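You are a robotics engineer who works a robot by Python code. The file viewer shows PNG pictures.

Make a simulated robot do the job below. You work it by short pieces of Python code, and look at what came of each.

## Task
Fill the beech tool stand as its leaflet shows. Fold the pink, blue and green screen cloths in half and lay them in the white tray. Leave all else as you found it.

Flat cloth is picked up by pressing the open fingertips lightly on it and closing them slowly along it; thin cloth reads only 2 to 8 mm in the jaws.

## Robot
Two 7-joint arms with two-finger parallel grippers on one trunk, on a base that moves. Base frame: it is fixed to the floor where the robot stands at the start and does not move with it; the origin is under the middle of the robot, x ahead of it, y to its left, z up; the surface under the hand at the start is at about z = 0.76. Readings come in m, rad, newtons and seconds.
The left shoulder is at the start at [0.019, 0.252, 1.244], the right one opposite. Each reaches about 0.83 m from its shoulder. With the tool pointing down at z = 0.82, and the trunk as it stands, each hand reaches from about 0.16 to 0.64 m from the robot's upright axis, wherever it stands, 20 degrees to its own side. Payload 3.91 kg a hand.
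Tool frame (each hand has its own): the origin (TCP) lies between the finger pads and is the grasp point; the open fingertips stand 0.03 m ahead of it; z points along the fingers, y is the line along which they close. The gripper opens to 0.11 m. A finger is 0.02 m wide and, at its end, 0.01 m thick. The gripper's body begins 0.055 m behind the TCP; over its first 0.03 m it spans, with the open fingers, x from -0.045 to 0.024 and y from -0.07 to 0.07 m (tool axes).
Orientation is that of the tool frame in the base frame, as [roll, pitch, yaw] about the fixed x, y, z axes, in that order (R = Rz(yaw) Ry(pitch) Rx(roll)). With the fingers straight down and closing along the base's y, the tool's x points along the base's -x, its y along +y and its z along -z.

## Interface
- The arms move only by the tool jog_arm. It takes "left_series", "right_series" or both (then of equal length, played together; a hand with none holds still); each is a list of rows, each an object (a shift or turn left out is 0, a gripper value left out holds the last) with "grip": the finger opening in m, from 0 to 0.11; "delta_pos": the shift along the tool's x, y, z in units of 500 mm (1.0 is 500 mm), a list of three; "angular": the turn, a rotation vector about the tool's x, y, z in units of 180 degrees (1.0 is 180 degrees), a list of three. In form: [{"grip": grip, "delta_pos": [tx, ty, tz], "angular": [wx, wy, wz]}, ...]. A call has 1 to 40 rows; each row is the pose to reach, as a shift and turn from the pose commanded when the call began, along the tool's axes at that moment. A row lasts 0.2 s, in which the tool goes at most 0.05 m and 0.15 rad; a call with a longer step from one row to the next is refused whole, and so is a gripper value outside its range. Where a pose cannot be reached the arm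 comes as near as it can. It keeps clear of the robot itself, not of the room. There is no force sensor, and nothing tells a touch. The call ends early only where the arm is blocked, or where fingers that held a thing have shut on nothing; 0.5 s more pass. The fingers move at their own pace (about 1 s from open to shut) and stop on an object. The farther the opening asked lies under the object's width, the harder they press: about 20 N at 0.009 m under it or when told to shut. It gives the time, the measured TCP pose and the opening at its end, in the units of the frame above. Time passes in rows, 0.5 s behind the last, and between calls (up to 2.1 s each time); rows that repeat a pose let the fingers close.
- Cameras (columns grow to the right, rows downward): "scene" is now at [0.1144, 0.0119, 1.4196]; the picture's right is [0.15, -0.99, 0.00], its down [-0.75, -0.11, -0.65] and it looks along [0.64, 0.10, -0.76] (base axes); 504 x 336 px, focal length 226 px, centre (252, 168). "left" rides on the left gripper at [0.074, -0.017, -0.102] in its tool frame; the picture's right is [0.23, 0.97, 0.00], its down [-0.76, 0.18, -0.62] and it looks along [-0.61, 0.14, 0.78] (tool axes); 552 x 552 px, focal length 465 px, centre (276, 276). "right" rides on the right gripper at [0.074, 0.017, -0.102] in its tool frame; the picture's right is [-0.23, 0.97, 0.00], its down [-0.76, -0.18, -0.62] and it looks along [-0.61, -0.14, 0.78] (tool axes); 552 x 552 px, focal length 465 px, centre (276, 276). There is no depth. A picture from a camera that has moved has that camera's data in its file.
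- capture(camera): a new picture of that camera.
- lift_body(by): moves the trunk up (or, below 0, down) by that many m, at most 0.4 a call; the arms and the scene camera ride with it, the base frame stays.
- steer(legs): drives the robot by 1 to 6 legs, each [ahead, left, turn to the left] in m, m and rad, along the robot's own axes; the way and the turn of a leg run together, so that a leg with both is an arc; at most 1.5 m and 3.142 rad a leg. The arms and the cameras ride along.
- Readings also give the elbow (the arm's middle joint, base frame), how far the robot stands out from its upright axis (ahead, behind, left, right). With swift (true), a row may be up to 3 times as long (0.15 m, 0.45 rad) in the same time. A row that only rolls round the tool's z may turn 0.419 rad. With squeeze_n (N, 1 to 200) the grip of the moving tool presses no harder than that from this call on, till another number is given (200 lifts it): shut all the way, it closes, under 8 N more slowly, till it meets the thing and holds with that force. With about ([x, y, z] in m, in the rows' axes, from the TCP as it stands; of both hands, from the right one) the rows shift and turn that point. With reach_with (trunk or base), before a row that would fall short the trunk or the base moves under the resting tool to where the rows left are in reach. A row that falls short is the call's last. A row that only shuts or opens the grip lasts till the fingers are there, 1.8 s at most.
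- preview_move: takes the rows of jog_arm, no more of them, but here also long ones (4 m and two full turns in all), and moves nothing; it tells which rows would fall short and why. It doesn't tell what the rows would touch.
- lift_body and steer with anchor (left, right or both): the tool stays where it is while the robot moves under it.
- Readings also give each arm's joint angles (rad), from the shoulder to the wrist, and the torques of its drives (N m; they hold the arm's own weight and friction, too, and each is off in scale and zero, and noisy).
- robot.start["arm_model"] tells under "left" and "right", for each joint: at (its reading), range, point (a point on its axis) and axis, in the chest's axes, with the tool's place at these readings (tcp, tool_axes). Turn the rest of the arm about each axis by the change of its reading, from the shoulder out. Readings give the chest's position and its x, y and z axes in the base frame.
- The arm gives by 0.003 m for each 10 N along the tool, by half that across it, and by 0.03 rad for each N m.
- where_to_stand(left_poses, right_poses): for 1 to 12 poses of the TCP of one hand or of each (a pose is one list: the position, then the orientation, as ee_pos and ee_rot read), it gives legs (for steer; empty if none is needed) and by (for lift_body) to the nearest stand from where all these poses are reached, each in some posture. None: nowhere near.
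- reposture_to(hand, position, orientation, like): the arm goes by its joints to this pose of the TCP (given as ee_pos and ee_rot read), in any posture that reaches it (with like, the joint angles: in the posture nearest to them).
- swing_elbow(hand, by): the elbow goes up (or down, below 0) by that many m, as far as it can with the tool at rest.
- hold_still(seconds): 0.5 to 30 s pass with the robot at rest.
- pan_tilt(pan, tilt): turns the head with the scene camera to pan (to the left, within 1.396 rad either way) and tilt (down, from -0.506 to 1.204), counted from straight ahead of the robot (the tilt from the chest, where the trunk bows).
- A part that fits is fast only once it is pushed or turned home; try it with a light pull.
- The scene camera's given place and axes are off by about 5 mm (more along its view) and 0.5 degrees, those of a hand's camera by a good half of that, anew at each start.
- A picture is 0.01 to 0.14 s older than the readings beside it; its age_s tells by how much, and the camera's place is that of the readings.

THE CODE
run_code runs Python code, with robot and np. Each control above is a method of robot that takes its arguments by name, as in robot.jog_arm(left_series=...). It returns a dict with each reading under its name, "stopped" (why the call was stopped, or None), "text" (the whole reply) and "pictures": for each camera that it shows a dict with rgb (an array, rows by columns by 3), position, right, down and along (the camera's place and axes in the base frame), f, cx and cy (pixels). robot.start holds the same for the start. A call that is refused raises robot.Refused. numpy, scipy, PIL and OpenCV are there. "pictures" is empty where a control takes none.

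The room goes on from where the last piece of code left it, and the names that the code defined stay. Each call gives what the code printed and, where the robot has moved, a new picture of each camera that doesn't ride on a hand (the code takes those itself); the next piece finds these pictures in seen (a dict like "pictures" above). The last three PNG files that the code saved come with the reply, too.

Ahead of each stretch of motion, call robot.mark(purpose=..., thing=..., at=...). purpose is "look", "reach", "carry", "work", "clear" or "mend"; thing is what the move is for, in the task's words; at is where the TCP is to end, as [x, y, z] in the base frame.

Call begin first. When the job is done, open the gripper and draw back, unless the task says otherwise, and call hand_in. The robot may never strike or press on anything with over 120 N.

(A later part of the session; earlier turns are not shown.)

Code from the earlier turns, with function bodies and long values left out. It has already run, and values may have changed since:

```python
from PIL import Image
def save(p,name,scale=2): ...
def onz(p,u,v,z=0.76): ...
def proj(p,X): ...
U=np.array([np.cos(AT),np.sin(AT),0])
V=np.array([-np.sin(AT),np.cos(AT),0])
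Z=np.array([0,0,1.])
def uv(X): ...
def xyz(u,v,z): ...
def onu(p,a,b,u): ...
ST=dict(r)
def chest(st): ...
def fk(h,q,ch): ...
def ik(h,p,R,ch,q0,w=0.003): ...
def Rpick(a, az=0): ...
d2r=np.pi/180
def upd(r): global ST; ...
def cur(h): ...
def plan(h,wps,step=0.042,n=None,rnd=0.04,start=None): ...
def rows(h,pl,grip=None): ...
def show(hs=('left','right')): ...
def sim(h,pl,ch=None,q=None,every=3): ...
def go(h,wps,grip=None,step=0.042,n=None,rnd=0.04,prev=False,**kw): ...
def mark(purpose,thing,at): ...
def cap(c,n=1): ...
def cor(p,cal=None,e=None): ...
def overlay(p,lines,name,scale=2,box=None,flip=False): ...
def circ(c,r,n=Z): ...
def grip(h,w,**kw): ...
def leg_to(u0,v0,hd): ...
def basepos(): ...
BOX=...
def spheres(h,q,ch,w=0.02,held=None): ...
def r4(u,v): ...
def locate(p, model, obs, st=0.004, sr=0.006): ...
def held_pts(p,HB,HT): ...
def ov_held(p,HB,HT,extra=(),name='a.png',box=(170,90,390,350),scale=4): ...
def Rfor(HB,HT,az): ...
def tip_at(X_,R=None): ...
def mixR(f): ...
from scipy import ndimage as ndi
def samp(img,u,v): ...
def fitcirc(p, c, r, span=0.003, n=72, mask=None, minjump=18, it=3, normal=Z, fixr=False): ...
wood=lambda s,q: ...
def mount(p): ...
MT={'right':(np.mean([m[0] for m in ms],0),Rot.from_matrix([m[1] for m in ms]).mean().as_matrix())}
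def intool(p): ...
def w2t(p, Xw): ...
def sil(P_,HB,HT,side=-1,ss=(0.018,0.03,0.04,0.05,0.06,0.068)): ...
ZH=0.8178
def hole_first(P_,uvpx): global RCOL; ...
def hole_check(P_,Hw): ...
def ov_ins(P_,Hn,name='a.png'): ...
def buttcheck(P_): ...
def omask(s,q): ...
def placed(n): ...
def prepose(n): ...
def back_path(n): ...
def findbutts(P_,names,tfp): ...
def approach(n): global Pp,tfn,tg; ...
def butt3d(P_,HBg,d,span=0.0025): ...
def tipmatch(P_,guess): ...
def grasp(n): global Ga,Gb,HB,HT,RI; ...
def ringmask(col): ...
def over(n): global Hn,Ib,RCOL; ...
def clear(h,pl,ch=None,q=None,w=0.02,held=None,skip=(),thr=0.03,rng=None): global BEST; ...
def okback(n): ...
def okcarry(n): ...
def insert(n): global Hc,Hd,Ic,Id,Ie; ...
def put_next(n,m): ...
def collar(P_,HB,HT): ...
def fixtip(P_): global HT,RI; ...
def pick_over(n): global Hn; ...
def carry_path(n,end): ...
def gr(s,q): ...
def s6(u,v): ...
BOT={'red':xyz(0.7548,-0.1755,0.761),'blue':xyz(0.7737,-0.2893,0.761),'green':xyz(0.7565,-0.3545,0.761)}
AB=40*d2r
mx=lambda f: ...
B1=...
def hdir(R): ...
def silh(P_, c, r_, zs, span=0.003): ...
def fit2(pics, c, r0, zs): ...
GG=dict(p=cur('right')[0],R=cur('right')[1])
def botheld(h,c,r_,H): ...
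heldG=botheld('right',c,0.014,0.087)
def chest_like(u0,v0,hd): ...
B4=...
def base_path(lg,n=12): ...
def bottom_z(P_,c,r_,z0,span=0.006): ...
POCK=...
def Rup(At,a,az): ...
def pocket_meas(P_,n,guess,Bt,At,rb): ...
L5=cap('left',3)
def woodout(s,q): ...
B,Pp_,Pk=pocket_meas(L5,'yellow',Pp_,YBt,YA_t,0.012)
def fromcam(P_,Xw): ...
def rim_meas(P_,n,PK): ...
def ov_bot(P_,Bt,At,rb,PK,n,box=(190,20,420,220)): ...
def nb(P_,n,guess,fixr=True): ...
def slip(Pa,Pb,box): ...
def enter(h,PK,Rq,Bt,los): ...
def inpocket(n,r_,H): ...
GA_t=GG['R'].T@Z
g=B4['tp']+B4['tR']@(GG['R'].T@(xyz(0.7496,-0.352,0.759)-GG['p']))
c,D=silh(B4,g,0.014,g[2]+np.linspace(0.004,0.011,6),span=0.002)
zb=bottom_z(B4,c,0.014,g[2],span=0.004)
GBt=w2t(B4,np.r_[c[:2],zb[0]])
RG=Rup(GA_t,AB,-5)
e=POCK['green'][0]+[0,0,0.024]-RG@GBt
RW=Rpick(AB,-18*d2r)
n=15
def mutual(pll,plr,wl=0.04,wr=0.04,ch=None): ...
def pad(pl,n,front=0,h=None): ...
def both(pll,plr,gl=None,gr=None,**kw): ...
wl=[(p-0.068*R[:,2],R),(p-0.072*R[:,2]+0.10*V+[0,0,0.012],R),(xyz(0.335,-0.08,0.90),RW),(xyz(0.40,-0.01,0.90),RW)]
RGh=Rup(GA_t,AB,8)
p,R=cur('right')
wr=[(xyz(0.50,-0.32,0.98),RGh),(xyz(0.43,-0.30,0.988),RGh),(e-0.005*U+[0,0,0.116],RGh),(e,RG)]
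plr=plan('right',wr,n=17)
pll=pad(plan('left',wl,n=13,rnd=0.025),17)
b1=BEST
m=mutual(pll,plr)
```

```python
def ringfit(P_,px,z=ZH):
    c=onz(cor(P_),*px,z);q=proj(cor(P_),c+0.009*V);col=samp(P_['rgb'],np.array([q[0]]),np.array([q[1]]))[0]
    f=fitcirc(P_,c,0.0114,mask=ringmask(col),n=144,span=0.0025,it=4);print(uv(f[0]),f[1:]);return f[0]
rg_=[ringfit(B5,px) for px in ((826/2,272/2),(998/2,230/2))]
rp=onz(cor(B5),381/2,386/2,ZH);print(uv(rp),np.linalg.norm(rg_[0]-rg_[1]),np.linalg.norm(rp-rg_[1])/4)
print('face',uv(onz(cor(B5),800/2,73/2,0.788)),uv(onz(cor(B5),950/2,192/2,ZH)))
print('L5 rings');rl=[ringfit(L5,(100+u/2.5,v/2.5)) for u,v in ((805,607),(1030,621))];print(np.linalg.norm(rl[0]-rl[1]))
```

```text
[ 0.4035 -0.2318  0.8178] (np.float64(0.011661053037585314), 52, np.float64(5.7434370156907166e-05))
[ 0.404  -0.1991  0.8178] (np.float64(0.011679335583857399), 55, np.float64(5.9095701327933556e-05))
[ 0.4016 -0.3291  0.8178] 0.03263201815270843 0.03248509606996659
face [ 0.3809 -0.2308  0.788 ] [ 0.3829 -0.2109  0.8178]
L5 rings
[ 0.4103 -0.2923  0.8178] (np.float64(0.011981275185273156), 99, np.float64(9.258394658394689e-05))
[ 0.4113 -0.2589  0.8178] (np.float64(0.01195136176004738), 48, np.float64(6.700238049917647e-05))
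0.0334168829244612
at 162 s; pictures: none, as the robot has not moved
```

```python
GBt=w2t(B5,B);PK=fromcam(B5,Pk)
ref5=[fromcam(B5,ringfit(B5,px,0.819)) for px in ((826/2,272/2),(998/2,230/2))]
o=MT['right'][0];los=RG@(GBt-o);los/=-los[2];print(uv(los))
go('right',[(PK-0.005*los-RG@GBt,RG)],n=3)
B6=cap('right',3)
def refshift(P_,refs):
    out=[]
    for x in refs:
        c=ringfit(P_,proj(cor(P_),x),x[2]);out.append(fromcam(P_,c)-x)
    print('shifts mm',[uv(x)*1000 for x in out]);return np.mean(out,0)
PK2=PK+refshift(B6,ref5)
ov_bot(B6,GBt,GA_t,0.014,PK2,'green',(150,0,380,180))
d=B6['tp']+B6['tR']@GBt-PK2;print('bottom - pocket',uv(d)*1000,'at rim level',uv(d+d[2]*los)*1000)
```

```text
[ 0.4008 -0.2321  0.819 ] (np.float64(0.011485974484777908), 50, np.float64(4.869196357700466e-05))
[ 0.4013 -0.1999  0.819 ] (np.float64(0.011513692670196678), 56, np.float64(5.910710480771988e-05))
[ 1.4489 -0.3077 -1.    ]
right uvz [ 0.331  -0.2779  0.8512] z [ 0.644 -0.057 -0.763] w 0.027 elb [ 0.284 -0.557  1.068] q [1.822, 0.241, -1.885, 2.098, -2.562, 1.686, -1.107]
[ 0.4025 -0.232   0.8186] (np.float64(0.011607719959492191), 35, np.float64(4.438000187926769e-05))
[ 0.4031 -0.1994  0.8186] (np.float64(0.01165052490330723), 58, np.float64(5.973170220770728e-05))
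shifts mm [array([ 1.9012, -0.032 , -0.3971]), array([ 1.9952,  0.4205, -0.4135])]
bottom - pocket [-8.5767  1.101   5.505 ] at rim level [-0.6005 -0.5928  0.    ]
at 163 s; pictures: scene, a.png
```

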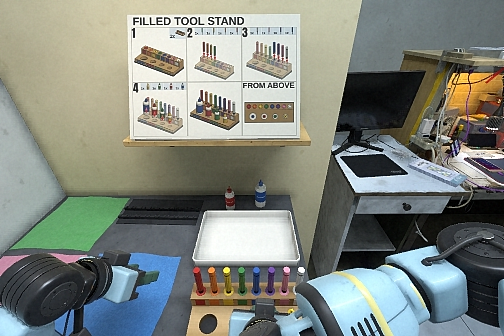

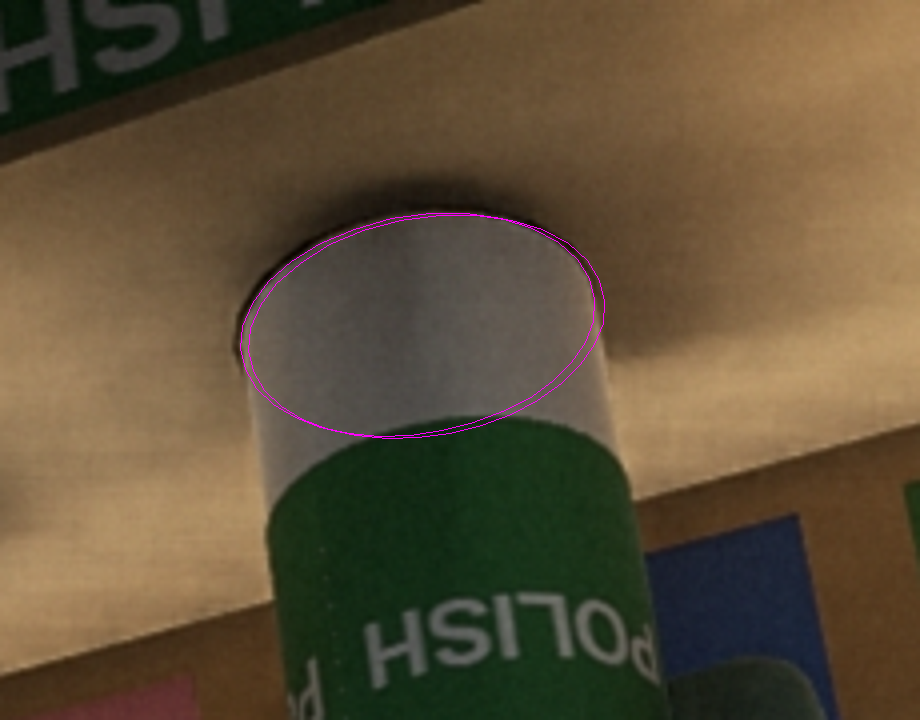

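```python
PK2=PK2-xyz(0.0006,0.0006,0)
enter('right',PK2,RG,GBt,los)
B7=cap('right',2);s=slip(B6,B7,(240,140,310,172));ov_bot(B7,GBt,GA_t,0.014,PK2,'green',(150,0,380,180))
dz=(B7['tp']+B7['tR']@GBt-PK2)[2];print(dz)
if s<1 and dz<-0.0045:
    go('right',[(PK2-[0,0,0.0155]-RG@GBt,RG)],step=0.006)
    B8=cap('right',2);slip(B6,B8,(240,140,310,172))
    mark('clear','green bottle',cur('right')[0]-0.05*RG[:,2])
    grip('right',0.038)
    B9=cap('right',2);slip(B6,B9,(240,140,310,172));save(B9,'b.png',1.5)
```

```text
None
right uvz [ 0.3381 -0.2792  0.8398] z [ 0.644 -0.057 -0.763] w 0.027 elb [ 0.282 -0.559  1.064] q [1.81, 0.244, -1.901, 2.065, -2.583, 1.651, -1.115]
slip px [0.5  1.25] 0.982
-0.005894957124662925
at 164 s; pictures: scene, a.png
```

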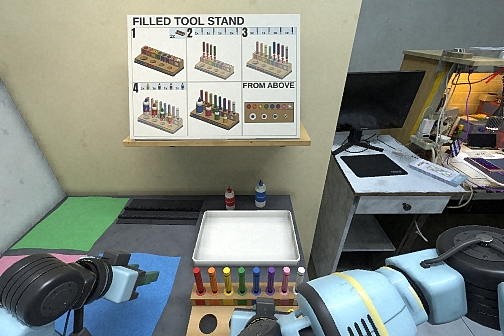

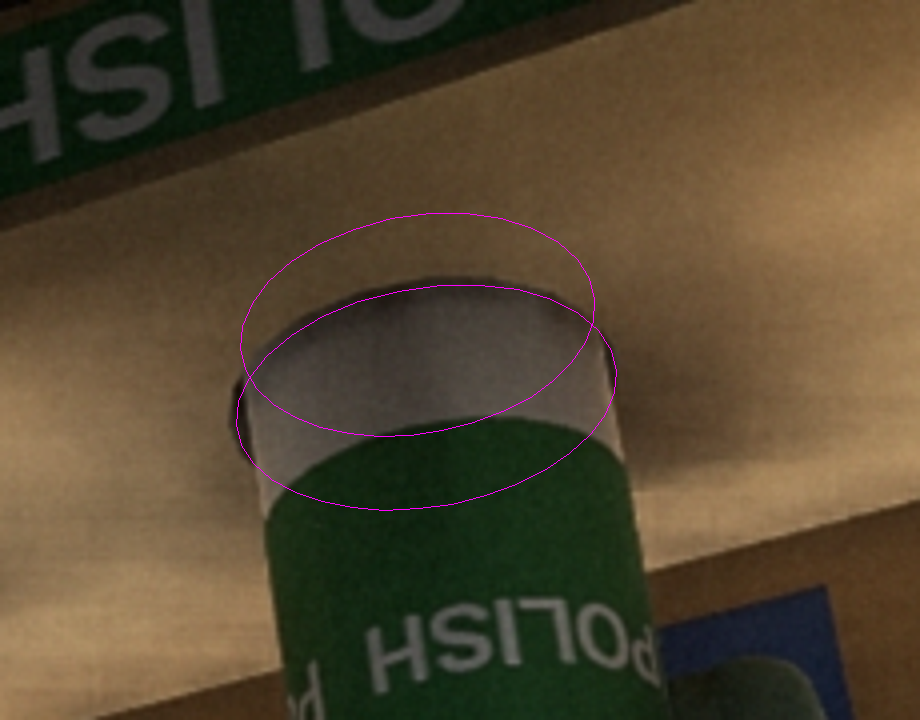

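```python
PK3=PK2-xyz(0.0008,0.0003,0)
go('right',[(PK3-[0,0,0.0155]-RG@GBt,RG)],step=0.006)
B8=cap('right',2);s=slip(B7,B8,(240,140,310,172))
if s<4:
    mark('clear','green bottle',cur('right')[0]-0.05*RG[:,2])
    grip('right',0.038)
B9=cap('right',2);slip(B8,B9,(240,140,310,172));save(B9,'b.png',1.5)
```

```text
right uvz [ 0.3382 -0.2794  0.8323] z [ 0.647 -0.057 -0.76 ] w 0.027 elb [ 0.282 -0.558  1.06 ] q [1.798, 0.243, -1.915, 2.051, -2.602, 1.642, -1.11]
slip px [0.25 0.25] 0.988
right width 0.0379 t 165.2
slip px [3.25 0.  ] 0.964
at 166 s; pictures: scene, b.png
```

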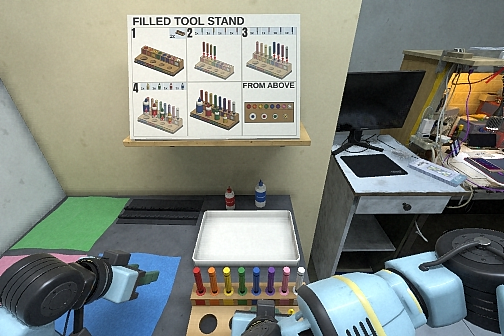

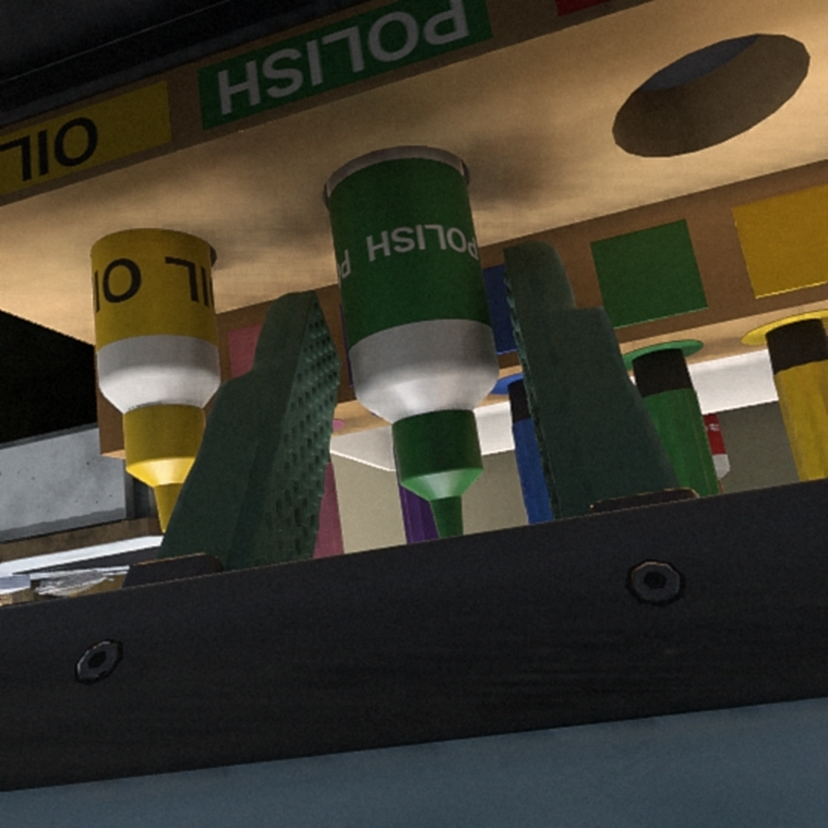

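```python
inpocket('green',0.014,0.087)
p,R=cur('right');RB=Rpick(AB,10*d2r)
wr=[(p-0.045*R[:,2],R),(xyz(0.32,-0.285,0.925),RB),(xyz(0.39,-0.30,0.965),RB)]
plr=plan('right',wr,rnd=0.03);clear('right',plr,w=0.038,rng=(1,0),skip=('in_green',));sim('right',plr)
mark('reach','blue bottle',xyz(0.517,-0.30,0.965))
go('right',wr,rnd=0.03)
lg=leg_to(0.03,-0.25,0.0);print(lg)
for b in base_path(lg,4):
    ch=chest_like(*b)
    for h in ('left','right'):
        q=np.array(ST[h+'_joint angles']);p,R,_=fk(h,q,ch);clear(h,[(p,R)],ch=ch,q=q,w=0.044)
```

```text
right rows 8 ikerr 0.0 margin [0.9  0.64 0.67 0.23 0.29 0.26 1.47] {'tip/sd_blue': (0.024, 5), 'tip/sd_purple': (0.02, 5), 'tip/sd_pink': (0.019, 5), 'tip/in_yellow': (0.027, 1), 'tip/cap_yellow': (0.021, 1), 'tip/cap_green': (0.012, 1), 'finger/cap_green': (0.023, 1)}
0 0.0 [ 1.81  0.24 -1.9   2.09 -2.58  1.68 -1.1 ] tcp [ 0.328 -0.279  0.843] elb [ 0.283 -0.557  1.063] wr [ 0.206 -0.268  0.988]
3 0.0 [ 1.94  0.33 -1.82  2.27 -2.48  1.63 -1.25] tcp [ 0.317 -0.283  0.91 ] elb [ 0.285 -0.587  1.11 ] wr [ 0.196 -0.296  1.055]
6 0.0 [ 2.05  0.45 -1.73  2.18 -2.34  1.45 -1.5 ] tcp [ 0.379 -0.298  0.959] elb [ 0.275 -0.624  1.148] wr [ 0.258 -0.319  1.104]
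7 0.0 [ 2.06  0.46 -1.72  2.15 -2.32  1.43 -1.53] tcp [ 0.39  -0.3    0.965] elb [ 0.274 -0.627  1.152] wr [ 0.27  -0.321  1.111]
right uvz [ 0.3898 -0.3002  0.9649] z [ 0.634  0.106 -0.766] w 0.0379 elb [ 0.274 -0.624  1.167] q [2.119, 0.449, -1.777, 2.149, -2.3, 1.398, -1.491]
[0.12658474396277417, 0.0013359405586272723, 0.0040000000000000036]
left rows 1 ikerr 0.0 margin [1.84 0.81 2.43 0.28 2.37 0.36 2.87] {}
right rows 1 ikerr 0.0 margin [0.85 0.85 0.79 0.36 0.56 0.61 1.51] {}
left rows 1 ikerr 0.0 margin [1.84 0.81 2.43 0.28 2.37 0.36 2.87] {}
right rows 1 ikerr 0.0 margin [0.85 0.85 0.79 0.36 0.56 0.61 1.51] {}
left rows 1 ikerr 0.0 margin [1.84 0.81 2.43 0.28 2.37 0.36 2.87] {}
right rows 1 ikerr 0.0 margin [0.85 0.85 0.79 0.36 0.56 0.61 1.51] {}
left rows 1 ikerr 0.0 margin [1.84 0.81 2.43 0.28 2.37 0.36 2.87] {}
right rows 1 ikerr 0.0 margin [0.85 0.85 0.79 0.36 0.56 0.61 1.51] {}
at 168 s; pictures: scene
```

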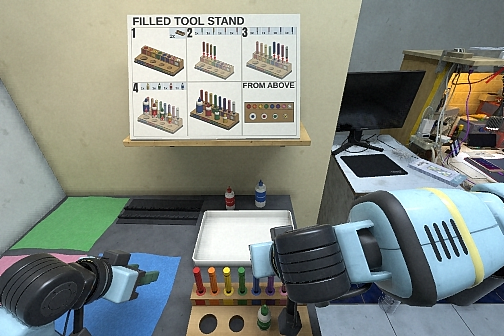

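```python
t0=ST['t'];r=upd(robot.steer(legs=[lg]));print(r['stopped'],ST['t']-t0,basepos());show()
c,r_=fit2([B1,B4],BOT['blue']-0.005*U,0.0187,np.linspace(0.785,0.805,6));print(uv(onu(cor(B4),674/1.5,386/1.5,uv(c)[0])))
BOT['blue']=np.r_[c[:2],0.759];BOX.pop('bot_blue')
AB2=44*d2r;RB=Rpick(AB2,10*d2r)
GB=BOT['blue']+[0,0,0.050];tg=GB-0.014*RB[:,2];preb=tg-0.058*hdir(RB)+[0,0,0.025]
wr=[(preb-0.09*hdir(RB)+[0,0,0.075],RB),(preb-0.03*hdir(RB)+[0,0,0.012],RB),(preb,RB)]
plr=plan('right',wr+[(tg,RB)]);clear('right',plr,w=0.056);sim('right',plr)
```

```text
None 1.5999999999999943 [ 0.0252 -0.249  -0.003 ]
left uvz [ 0.5247 -0.0071  0.8998] z [ 0.607 -0.195 -0.771] w 0.044 elb [0.19  0.128 0.852] q [0.686, 0.405, -0.133, 2.239, 0.489, -1.651, 0.129]
right uvz [ 0.5156 -0.2979  0.9647] z [ 0.632  0.115 -0.766] w 0.0379 elb [ 0.401 -0.623  1.167] q [2.121, 0.452, -1.778, 2.15, -2.302, 1.391, -1.499]
r 0.018923387327762095 [array([ 0.7676, -0.2876,  0.761 ]), array([ 0.7675, -0.2871,  0.761 ])]
[ 0.7675 -0.2876  0.8724]
right rows 9 ikerr 0.0 margin [0.86 0.49 0.69 0.41 0.39 0.66 0.99] {'cam/tray': (0.023, 8), 'tip/tray': (0.024, 6)}
0 0.0 [ 2.1   0.46 -1.79  2.1  -2.33  1.35 -1.53] tcp [ 0.533 -0.301  0.957] elb [ 0.4   -0.625  1.162] wr [ 0.411 -0.323  1.101]
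3 0.0 [ 2.    0.43 -1.85  1.77 -2.46  1.1  -1.65] tcp [ 0.627 -0.312  0.903] elb [ 0.404 -0.616  1.128] wr [ 0.497 -0.335  1.04 ]
6 0.0 [ 1.87  0.22 -1.88  1.23 -2.41  0.82 -1.83] tcp [ 0.718 -0.296  0.837] elb [ 0.415 -0.549  1.085] wr [ 0.588 -0.319  0.973]
8 0.0 [ 1.82  0.09 -1.87  0.91 -2.29  0.69 -2.01] tcp [ 0.758 -0.289  0.819] elb [ 0.415 -0.505  1.067] wr [ 0.628 -0.312  0.956]
at 169 s; pictures: scene
```

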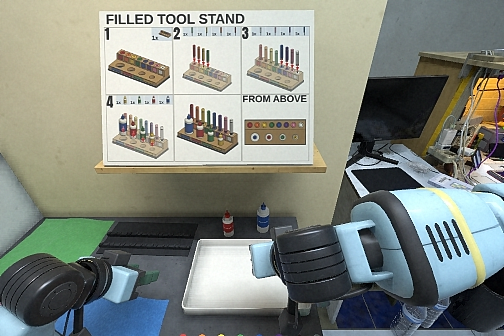

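```python
mark('reach','blue bottle',tg)
go('right',wr,grip=0.058)
C1=cap('right',3)
c,D=silh(C1,BOT['blue'],0.019,np.linspace(0.787,0.805,6));print(uv(c))
overlay(C1,[circ(np.r_[c[:2],z],0.019) for z in (0.759,0.809)],'a.png',1.5,(0,0,552,400))
```

```text
right uvz [ 0.7008 -0.2996  0.8445] z [ 0.681  0.123 -0.722] w 0.058 elb [ 0.413 -0.565  1.089] q [1.881, 0.272, -1.859, 1.339, -2.436, 0.873, -1.801]
[ 0.7686 -0.2884  0.759 ]
at 171 s; pictures: scene, a.png
```

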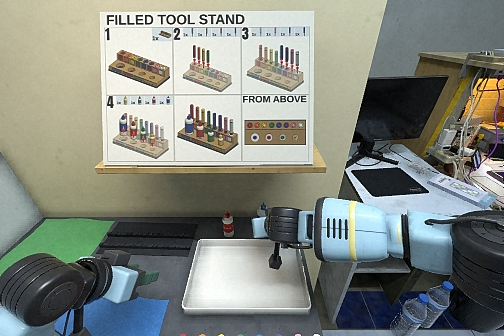

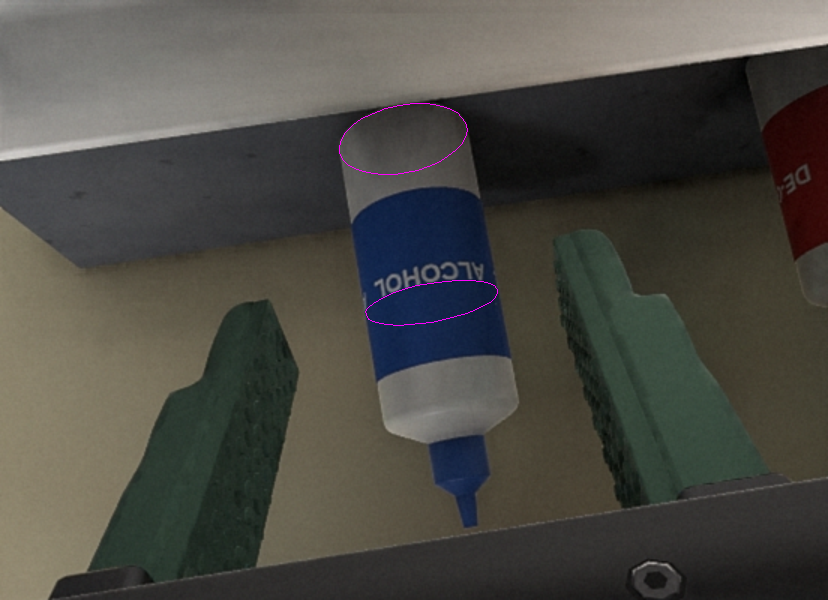

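```python
GB=np.r_[c[:2],0.810];tg=GB-0.013*RB[:,2]
go('right',[(tg-0.02*RB[:,2]-0.008*U,RB),(tg,RB)],step=0.025)
C2=cap('right',3);c,r_=fit2([C1,C2],c,0.019,np.linspace(0.783,0.797,6))
grip('right',0.0,squeeze_n=8)
C3=cap('right',2);BG=dict(p=cur('right')[0],R=cur('right')[1]);cB=c.copy()
heldB=botheld('right',c,0.019,0.113)
p,R=cur('right')
wr=[(p+[0,0,0.04]-0.02*U,R),(p+[0,0,0.05]-0.09*U-0.01*V,R),(xyz(0.57,-0.34,0.93),R),(xyz(0.50,-0.35,0.99),R)]
BOT['red']=xyz(0.751,-0.1735,0.759);RL=Rpick(AB,-18*d2r)
GR=BOT['red']+[0,0,0.047];tgl=GR-0.015*RL[:,2];prel=tgl-0.058*hdir(RL)+[0,0,0.028]
wl=[(prel-0.03*hdir(RL)+[0,0,0.012],RL),(prel,RL)]
plr=plan('right',wr,step=0.032,rnd=0.02);pll=pad(plan('left',wl,n=9),len(plr),len(plr)-9,'left')
clear('right',plr,held=heldB,w=0.038,rng=(1,0));b1=BEST;clear('left',pll,w=0.05);sim('left',pll);m=mutual(pll,plr)
```

```text
right uvz [ 0.7595 -0.2897  0.8199] z [ 0.688  0.118 -0.716] w 0.058 elb [ 0.414 -0.505  1.065] q [1.813, 0.091, -1.854, 0.902, -2.295, 0.693, -2.019]
r 0.01929630582667579 [array([ 0.7709, -0.2882,  0.759 ]), array([ 0.7708, -0.2879,  0.759 ])]
right width 0.0371 t 173.8
right rows 13 ikerr 0.0 margin [0.82 0.52 0.71 0.19 0.37 0.59 1.02] {'fore/shelf': (0.018, 1), 'cam/sd_pink': (0.028, 8), 'cam/sd_white': (0.028, 8), 'held/tray': (0.011, 2)}
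left rows 13 ikerr 0.0 margin [1.84 0.46 2.14 0.28 2.37 0.36 2.84] {'elbow/table': (0.027, 8), 'fore/sd_red': (0.026, 12), 'tip/tray': (0.024, 12)}
0 0.0 [ 0.69  0.4  -0.13  2.24  0.49 -1.65  0.13] tcp [ 0.524 -0.007  0.9  ] elb [0.191 0.128 0.852] wr [0.409 0.03  1.047]
3 0.0 [ 0.69  0.4  -0.13  2.24  0.49 -1.65  0.13] tcp [ 0.524 -0.007  0.9  ] elb [0.191 0.128 0.852] wr [0.409 0.03  1.047]
6 0.0 [ 0.81  0.29 -0.28  2.05  0.37 -1.58  0.14] tcp [ 0.573 -0.057  0.885] elb [0.23  0.09  0.854] wr [ 0.458 -0.019  1.031]
9 0.0 [ 0.96  0.15 -0.39  1.75  0.25 -1.45  0.16] tcp [ 0.636 -0.12   0.865] elb [0.274 0.039 0.868] wr [ 0.52  -0.083  1.01 ]
12 0.0 [ 1.08  0.06 -0.43  1.46  0.22 -1.31  0.14] tcp [ 0.687 -0.153  0.845] elb [0.306 0.008 0.889] wr [ 0.57  -0.115  0.991]
arm to arm 0.118
at 174 s; pictures: scene
```

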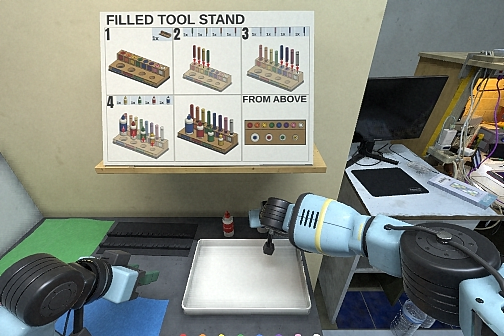

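```python
mark('reach','red bottle',tgl)
upd(robot.swing_elbow(hand='left',by=0.08));show(['left'])
pll=pad(plan('left',wl,n=9),len(plr),len(plr)-9,'left')
clear('left',pll+[(tgl,RL)],w=0.05,skip=('bot_red',));m=mutual(pll,plr)
if BEST>0.012 and m>0.04:
    mark('carry','blue bottle',wr[-1][0]);both(pll,plr,gl=0.054)
    C4=cap('right',3);D1=cap('left',3)
    c,D=silh(D1,BOT['red'],0.016,np.linspace(0.785,0.80,6),span=0.005);print(uv(c))
    overlay(D1,[circ(np.r_[c[:2],z],0.016) for z in (0.76,0.807)],'a.png',1.5,(0,0,552,400))
```

```text
left uvz [ 0.5244 -0.0069  0.9004] z [ 0.608 -0.195 -0.769] w 0.044 elb [0.206 0.23  0.929] q [0.833, 0.798, -0.454, 2.239, 0.654, -1.414, 0.501]
left rows 14 ikerr 0.0 margin [1.65 0.52 1.82 0.27 2.21 0.58 2.5 ] {'tip/table': (0.029, 13), 'tip/tray': (0.024, 12), 'finger/tray': (0.021, 13)}
arm to arm 0.118
left uvz [ 0.6866 -0.1527  0.8452] z [ 0.611 -0.198 -0.766] w 0.054 elb [0.33  0.064 0.919] q [1.203, 0.253, -0.73, 1.463, 0.407, -1.232, 0.387]
right uvz [ 0.5001 -0.3503  0.9899] z [ 0.688  0.118 -0.716] w 0.037 elb [ 0.373 -0.677  1.18 ] q [2.173, 0.632, -1.787, 2.328, -2.358, 1.405, -1.491]
[ 0.7533 -0.1714  0.759 ]
at 178 s; pictures: scene, a.png
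```

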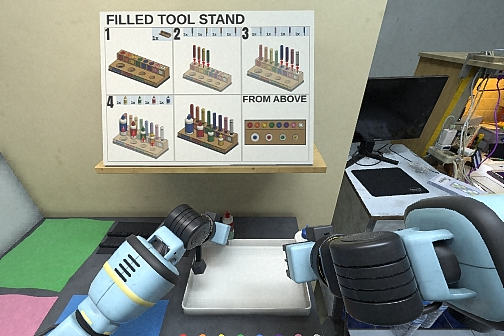

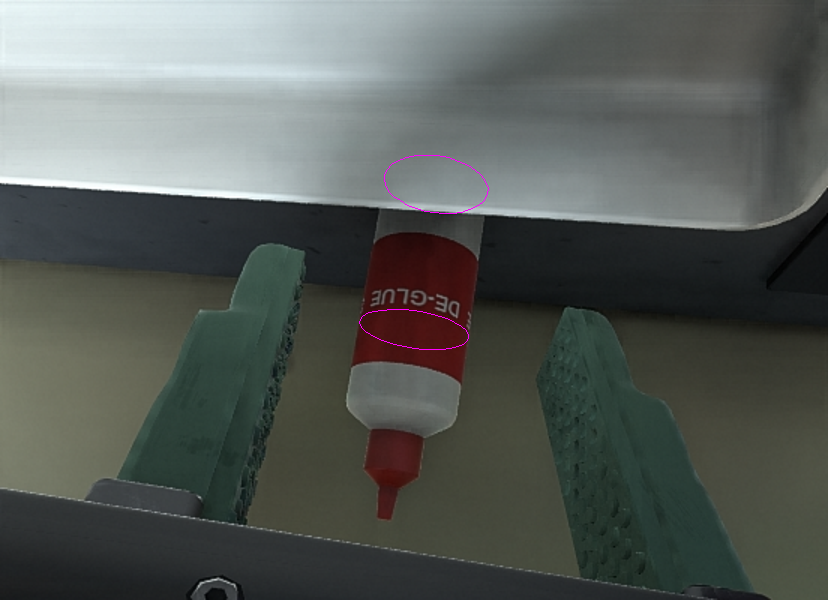

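```python
GR=np.r_[c[:2],0.809];tgl=GR-0.014*RL[:,2]
mark('reach','red bottle',tgl)
go('left',[(tgl-0.02*RL[:,2]-0.008*hdir(RL),RL),(tgl,RL)],step=0.025)
D2=cap('left',3);c,r_=fit2([D1,D2],c,0.016,np.linspace(0.784,0.795,6))
grip('left',0.0,squeeze_n=8)
D3=cap('left',2);RGp=dict(p=cur('left')[0],R=cur('left')[1]);cR=c.copy();BOX.pop('bot_red')
heldR=botheld('left',c,0.016,0.098)
p,R=cur('left')
wl=[(p+[0,0,0.044]-0.012*U,R),(p+[0,0,0.052]-0.07*U+0.02*V,R),(xyz(0.56,-0.06,0.89),R),(xyz(0.47,-0.035,0.89),R)]
pll=plan('left',wl,step=0.035,rnd=0.02);clear('left',pll,held=heldR,w=0.032,rng=(1,0))
if BEST>0.008 and ST['left_width']>0.028:
    mark('carry','red bottle',wl[-1][0]);go('left',wl,step=0.035,rnd=0.02)
    D4=cap('left',3);save(D4,'a.png',1.2)
    lg=leg_to(-0.10,-0.25,0.0);print(lg)
    for b in base_path(lg,4):
        ch=chest_like(*b)
        for h,hl in (('left',heldR),('right',heldB)):
            q=np.array(ST[h+'_joint angles']);p,R,_=fk(h,q,ch);clear(h,[(p,R)],ch=ch,q=q,w=0.04,held=hl)
```

```text
left uvz [ 0.7446 -0.1695  0.8194] z [ 0.611 -0.2   -0.766] w 0.054 elb [0.359 0.019 0.945] q [1.321, 0.113, -0.731, 1.066, 0.424, -1.037, 0.293]
r 0.016505345345313914 [array([ 0.7592, -0.1726,  0.759 ]), array([ 0.7592, -0.1726,  0.759 ])]
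left width 0.0309 t 181.0
left rows 12 ikerr 0.0 margin [1.64 0.53 1.84 0.1  2.34 0.53 2.41] {'fore/shelf': (0.008, 1), 'fore/leaflet': (0.029, 1), 'held/tray': (0.015, 2)}
at 181 s; pictures: scene
```

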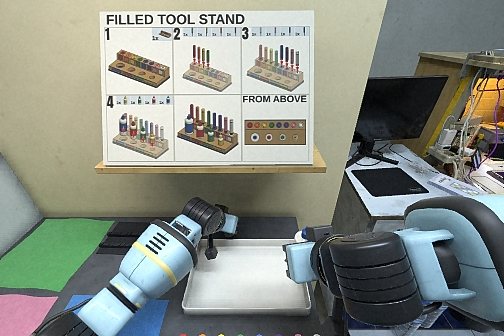

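```python
cR=xyz(0.756,-0.172,0.759);heldR=botheld('left',cR,0.016,0.098)
wl=[(p+[0,0,0.039]-0.018*U,R),(p+[0,0,0.047]-0.07*U+0.02*V,R),(xyz(0.56,-0.06,0.885),R),(xyz(0.475,-0.04,0.885),R)]
pll=plan('left',wl,step=0.03,rnd=0.012);clear('left',pll,held=heldR,w=0.032,rng=(1,0))
if BEST>0.007:
    mark('carry','red bottle',wl[-1][0]);go('left',wl,step=0.03,rnd=0.012)
    D4=cap('left',3);save(D4,'a.png',1.2)
    lg=leg_to(-0.10,-0.25,0.0);print(lg)
    for b in base_path(lg,4):
        ch=chest_like(*b)
        for h,hl in (('left',heldR),('right',heldB)):
            q=np.array(ST[h+'_joint angles']);p,R,_=fk(h,q,ch);clear(h,[(p,R)],ch=ch,q=q,w=0.04,held=hl)
```

```text
left rows 14 ikerr 0.0 margin [1.65 0.53 1.84 0.12 2.34 0.54 2.41] {'fore/shelf': (0.013, 2), 'held/tray': (0.009, 2)}
left uvz [ 0.4754 -0.0396  0.8858] z [ 0.612 -0.2   -0.765] w 0.0309 elb [0.184 0.223 0.913] q [0.73, 0.775, -0.513, 2.393, 0.511, -1.456, 0.609]
[-0.12556228301155617, -0.0012355492833807456, 0.0030000000000000027]
left rows 1 ikerr 0.0 margin [1.88 1.18 2.05 0.12 2.35 0.55 2.39] {}
right rows 1 ikerr 0.0 margin [0.8  1.03 0.78 0.19 0.5  0.6  1.51] {}
left rows 1 ikerr 0.0 margin [1.88 1.18 2.05 0.12 2.35 0.55 2.39] {}
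right rows 1 ikerr 0.0 margin [0.8  1.03 0.78 0.19 0.5  0.6  1.51] {}
left rows 1 ikerr 0.0 margin [1.88 1.18 2.05 0.12 2.35 0.55 2.39] {}
right rows 1 ikerr 0.0 margin [0.8  1.03 0.78 0.19 0.5  0.6  1.51] {'held/sd_pink': (0.025, 0), 'held/sd_white': (0.023, 0)}
left rows 1 ikerr 0.0 margin [1.88 1.18 2.05 0.12 2.35 0.55 2.39] {}
right rows 1 ikerr 0.0 margin [0.8  1.03 0.78 0.19 0.5  0.6  1.51] {'held/sd_pink': (0.024, 0), 'held/sd_white': (0.023, 0)}
at 184 s; pictures: scene, a.png
```

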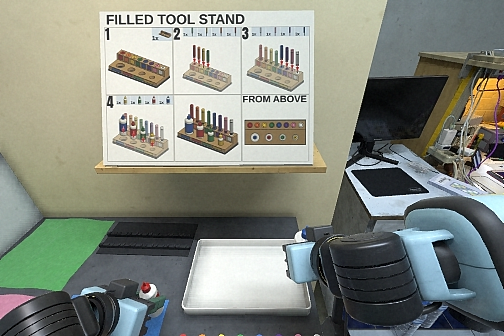

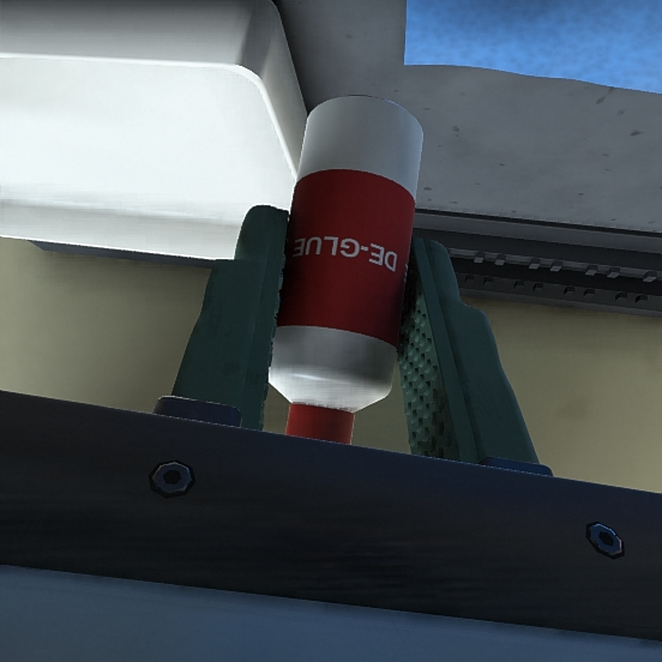

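```python
mark('carry','red bottle',xyz(0.345,-0.218,0.83))
r=upd(robot.steer(legs=[lg]));print(r['stopped'],basepos());show()
RA_t=RGp['R'].T@Z;g=D4['tp']+D4['tR']@(RGp['R'].T@(np.r_[cR[:2],0.761]-RGp['p']))
c,D=silh(D4,g,0.016,g[2]+np.linspace(0.024,0.034,6),span=0.002);zb=bottom_z(D4,c,0.016,g[2],span=0.006);print(uv(g),uv(c),zb)
RBt=w2t(D4,np.r_[c[:2],zb[0]]);print(RBt)
RQ=Rup(RA_t,AB,-15);POFF=xyz(0.002,0.003,0)
e=POCK['red'][0]+POFF+[0,0,0.018]-0.008*U-RQ@RBt
wl=[(e+[0,0,0.012]-0.008*U+0.07*V,RQ),(e,RQ)]
pll=plan('left',wl);clear('left',pll,held=heldR,w=0.032,thr=0.02);m=mutual(pll,[cur('right')]*len(pll))
if BEST>0.006 and m>0.03:
    go('left',wl)
    D5=cap('left',3)
    B,Pp_,Pk=pocket_meas(D5,'red',POCK['red'][0]+POFF,RBt,RA_t,0.016)
    overlay(D5,[circ(B,0.016),circ(Pk,0.017)],'a.png',2,(0,0,552,380))
```

```text
None [-0.0988 -0.2537  0.002 ]
left uvz [ 0.3488 -0.039   0.8862] z [ 0.613 -0.198 -0.765] w 0.0309 elb [0.057 0.222 0.912] q [0.733, 0.773, -0.515, 2.391, 0.511, -1.457, 0.607]
right uvz [ 0.3746 -0.3486  0.9899] z [ 0.689  0.121 -0.714] w 0.037 elb [ 0.25  -0.676  1.179] q [2.171, 0.632, -1.787, 2.328, -2.36, 1.405, -1.491]
[ 0.4874 -0.0427  0.8272] [ 0.4865 -0.0438  0.8272] (np.float64(0.829635184505577), np.float64(0.00012549314342292494))
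[ 0.0266 -0.0002  0.0505]
left rows 7 ikerr 0.0 margin [1.9  0.67 1.63 0.1  2.4  0.29 2.24] {'held/standlo': (0.014, 6)}
arm to arm 0.056
left uvz [ 0.3301 -0.2138  0.8621] z [ 0.62  -0.171 -0.765] w 0.0309 elb [0.112 0.065 0.851] q [0.867, 0.267, -0.937, 2.231, 0.037, -1.716, 0.761]
bottle [ 0.343  -0.2176  0.8048] 0.00021 tool [0.0263 0.     0.0526] 
pocket plane [ 0.3517 -0.2166  0.788 ] (np.float64(0.0170676352200997), 46, np.float64(4.7295974171026114e-05)) by size [ 0.3511 -0.2165  0.7884]
at 188 s; pictures: scene, a.png
```

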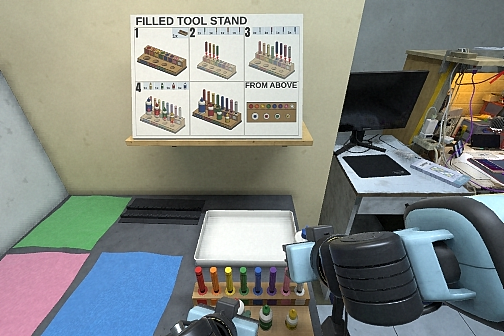

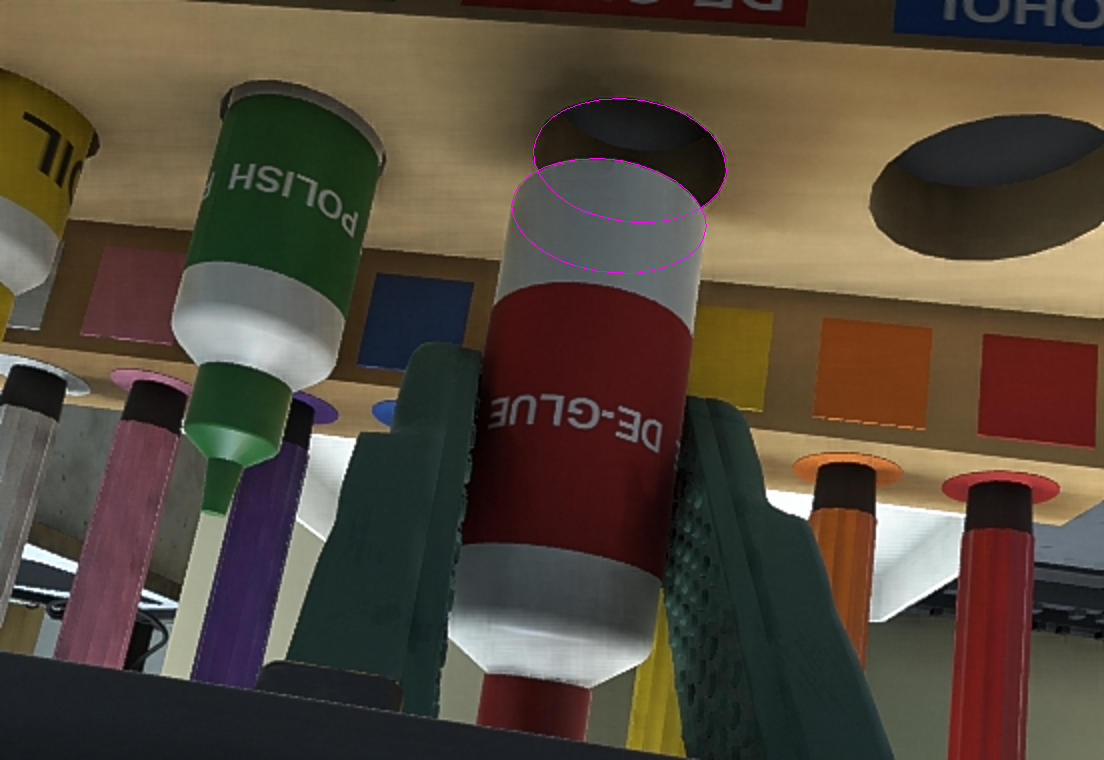

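```python
o=MT['left'][0];Bt=w2t(D5,B);RBt=Bt+0.0005*(Bt-o)/np.linalg.norm(Bt-o)
PK=fromcam(D5,Pk);POCK['blue']=(POCK['blue'][0],0.020)
b5=nb(D5,'blue',xyz(0.351,-0.154,0.7884));nb(D5,'blue',b5,False)
los=RQ@(RBt-o);los/=-los[2]
go('left',[(PK-0.005*los-RQ@RBt,RQ)],n=3)
D6=cap('left',3);b6=nb(D6,'blue',b5);PK2=PK+b6-b5
ov_bot(D6,RBt,RA_t,0.016,PK2,'red',(190,20,420,200))
d=D6['tp']+D6['tR']@RBt-PK2;print('bottom - pocket',uv(d)*1000,'at rim level',uv(d+d[2]*los)*1000)
```

```text
blue [ 0.3518 -0.1543  0.7884] (0.02, 92, np.float64(0.00010303389112927518))
blue [ 0.3515 -0.1543  0.7886] (np.float64(0.020047639285352956), 91, np.float64(5.8995715422636985e-05))
left uvz [ 0.3291 -0.2117  0.8506] z [ 0.62  -0.168 -0.766] w 0.0309 elb [0.104 0.069 0.849] q [0.845, 0.281, -0.944, 2.218, 0.019, -1.684, 0.77]
blue [ 0.3515 -0.1543  0.7886] (0.02, 100, np.float64(9.251312033935546e-05))
bottom - pocket [-8.5481  0.9507  4.2292] at rim level [-1.9322  0.1704  0.    ]
at 188 s; pictures: scene, a.png
```

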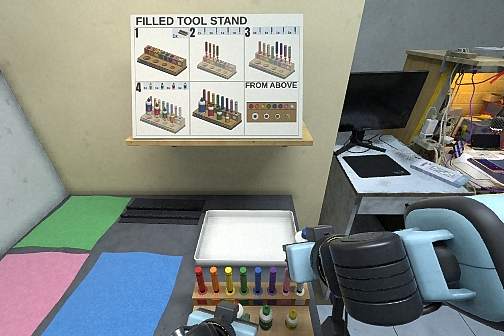

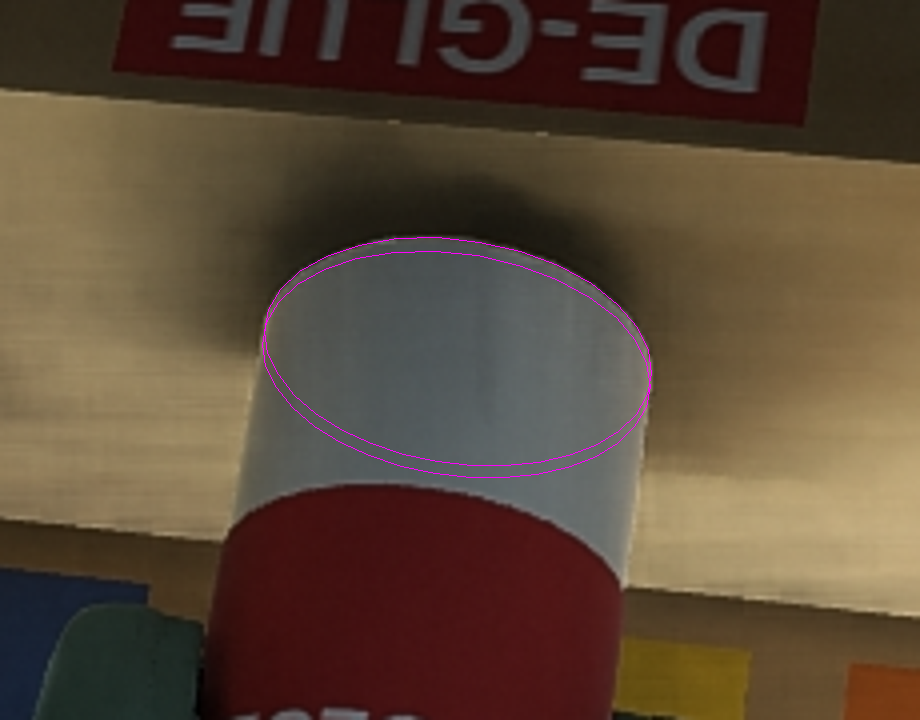

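```python
enter('left',PK2,RQ,RBt,los)
D7=cap('left',2);s=slip(D6,D7,(255,190,325,230));b7=nb(D7,'blue',b6);PK3=PK+b7-b5
d=D7['tp']+D7['tR']@RBt-PK3;print('bottom - pocket',uv(d)*1000);ov_bot(D7,RBt,RA_t,0.016,PK3,'red',(190,20,420,200))
```

```text
None
left uvz [ 0.3383 -0.2119  0.8432] z [ 0.624 -0.182 -0.76 ] w 0.0311 elb [0.103 0.073 0.849] q [0.841, 0.288, -0.932, 2.185, 0.03, -1.627, 0.763]
slip px [-1.5   9.25] 0.93
blue [ 0.351  -0.1546  0.7889] (0.02, 85, np.float64(6.119998488354761e-05))
bottom - pocket [ 1.5985 -0.1938 -3.1744]
at 190 s; pictures: scene, a.png
```

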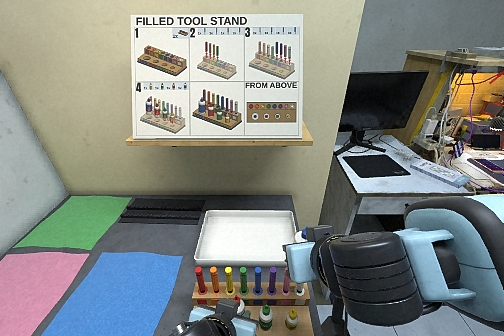

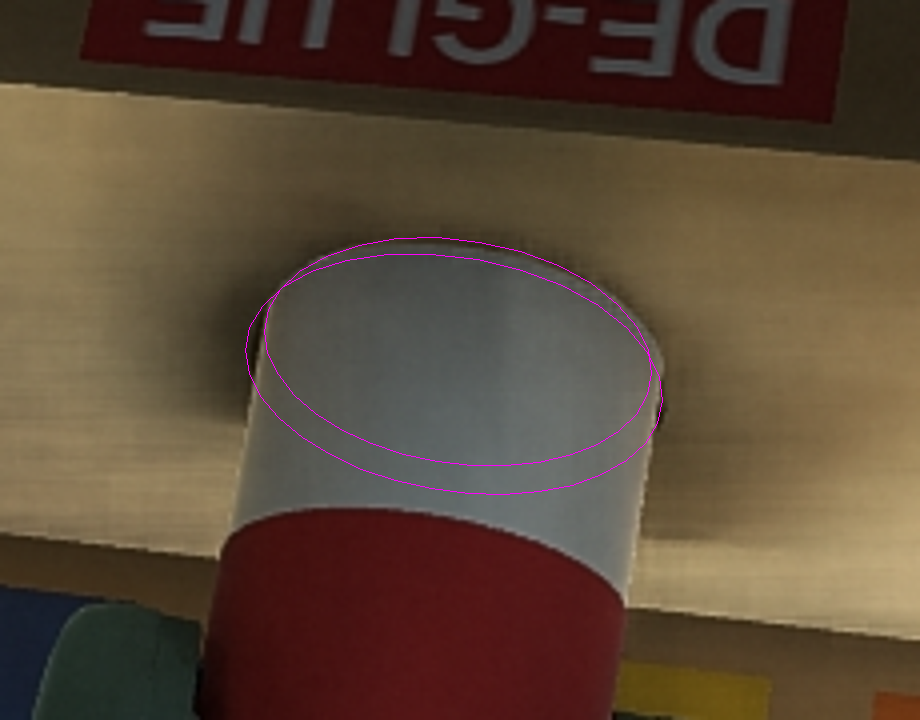

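```python
im=np.hstack([np.array(Image.fromarray(P_['rgb'][50:390,190:400]).resize((630,1020),Image.BICUBIC)) for P_ in (D6,D7)]);Image.fromarray(im).save('a.png')
print(ST['left_joint torques'])
def label_fit(P_,Bt,At,rb,hs):
    # heights above the bottom of the edges (bottom, label low, label top), with the front arc of each
    pc=intool(P_);out=[]
    for h_ in hs:
        c=Bt+h_*At;w=c-pc['position'];w-=At*(w@At);w/=np.linalg.norm(w);n=np.cross(At,w);E=[]
        for t_ in np.linspace(-1.1,1.1,15):
            zz=np.linspace(-0.005,0.005,51);e=-w*np.cos(t_)+n*np.sin(t_);q=np.array([proj(pc,c+rb*e+z*At) for z in zz])
            g=np.linalg.norm(np.gradient(ndi.gaussian_filter1d(samp(P_['rgb'],q[:,0],q[:,1]),1.2,axis=0),axis=0),axis=1);g=np.maximum(g-0.5*g.max(),0);E.append(g@zz/g.sum())
        out.append(np.array(E)+h_)
    return np.array(out)
print((label_fit(D6,RBt,RA_t,0.016,(0,0.020,0.055))*1000).round(1));print((label_fit(D7,RBt,RA_t,0.016,(0,0.022,0.057))*1000).round(1))
```

```text
[6.98, -0.21, 3.35, 5.97, 0.26, -0.11, 0.04]
[[ 0.2 -0.   0.2  0.  -0.2 -0.1 -0.2 -0.2 -0.1 -0.1 -0.  -0.1  0.1  0.  -0. ]
 [20.4 20.4 20.3 20.3 20.4 20.4 20.4 20.3 20.4 20.3 20.3 20.3 20.2 20.1 20.1]
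 [56.  59.7 59.7 59.6 59.7 59.6 59.6 59.6 59.6 59.5 59.5 59.4 59.4 59.4 59.4]]
[[-0.4 -0.1 -0.2 -0.   0.3  0.6  0.6  0.6  0.6  0.5  0.3  0.2 -0.5 -0.6 -0.9]
 [21.2 21.5 21.8 22.  22.1 22.2 22.3 22.4 22.3 22.3 22.2 22.  21.8 21.6 21.2]
 [57.7 61.6 61.8 61.8 61.8 61.8 60.6 61.8 59.  59.4 61.8 61.8 61.8 61.8 61.8]]
at 190 s; pictures: a.png
```

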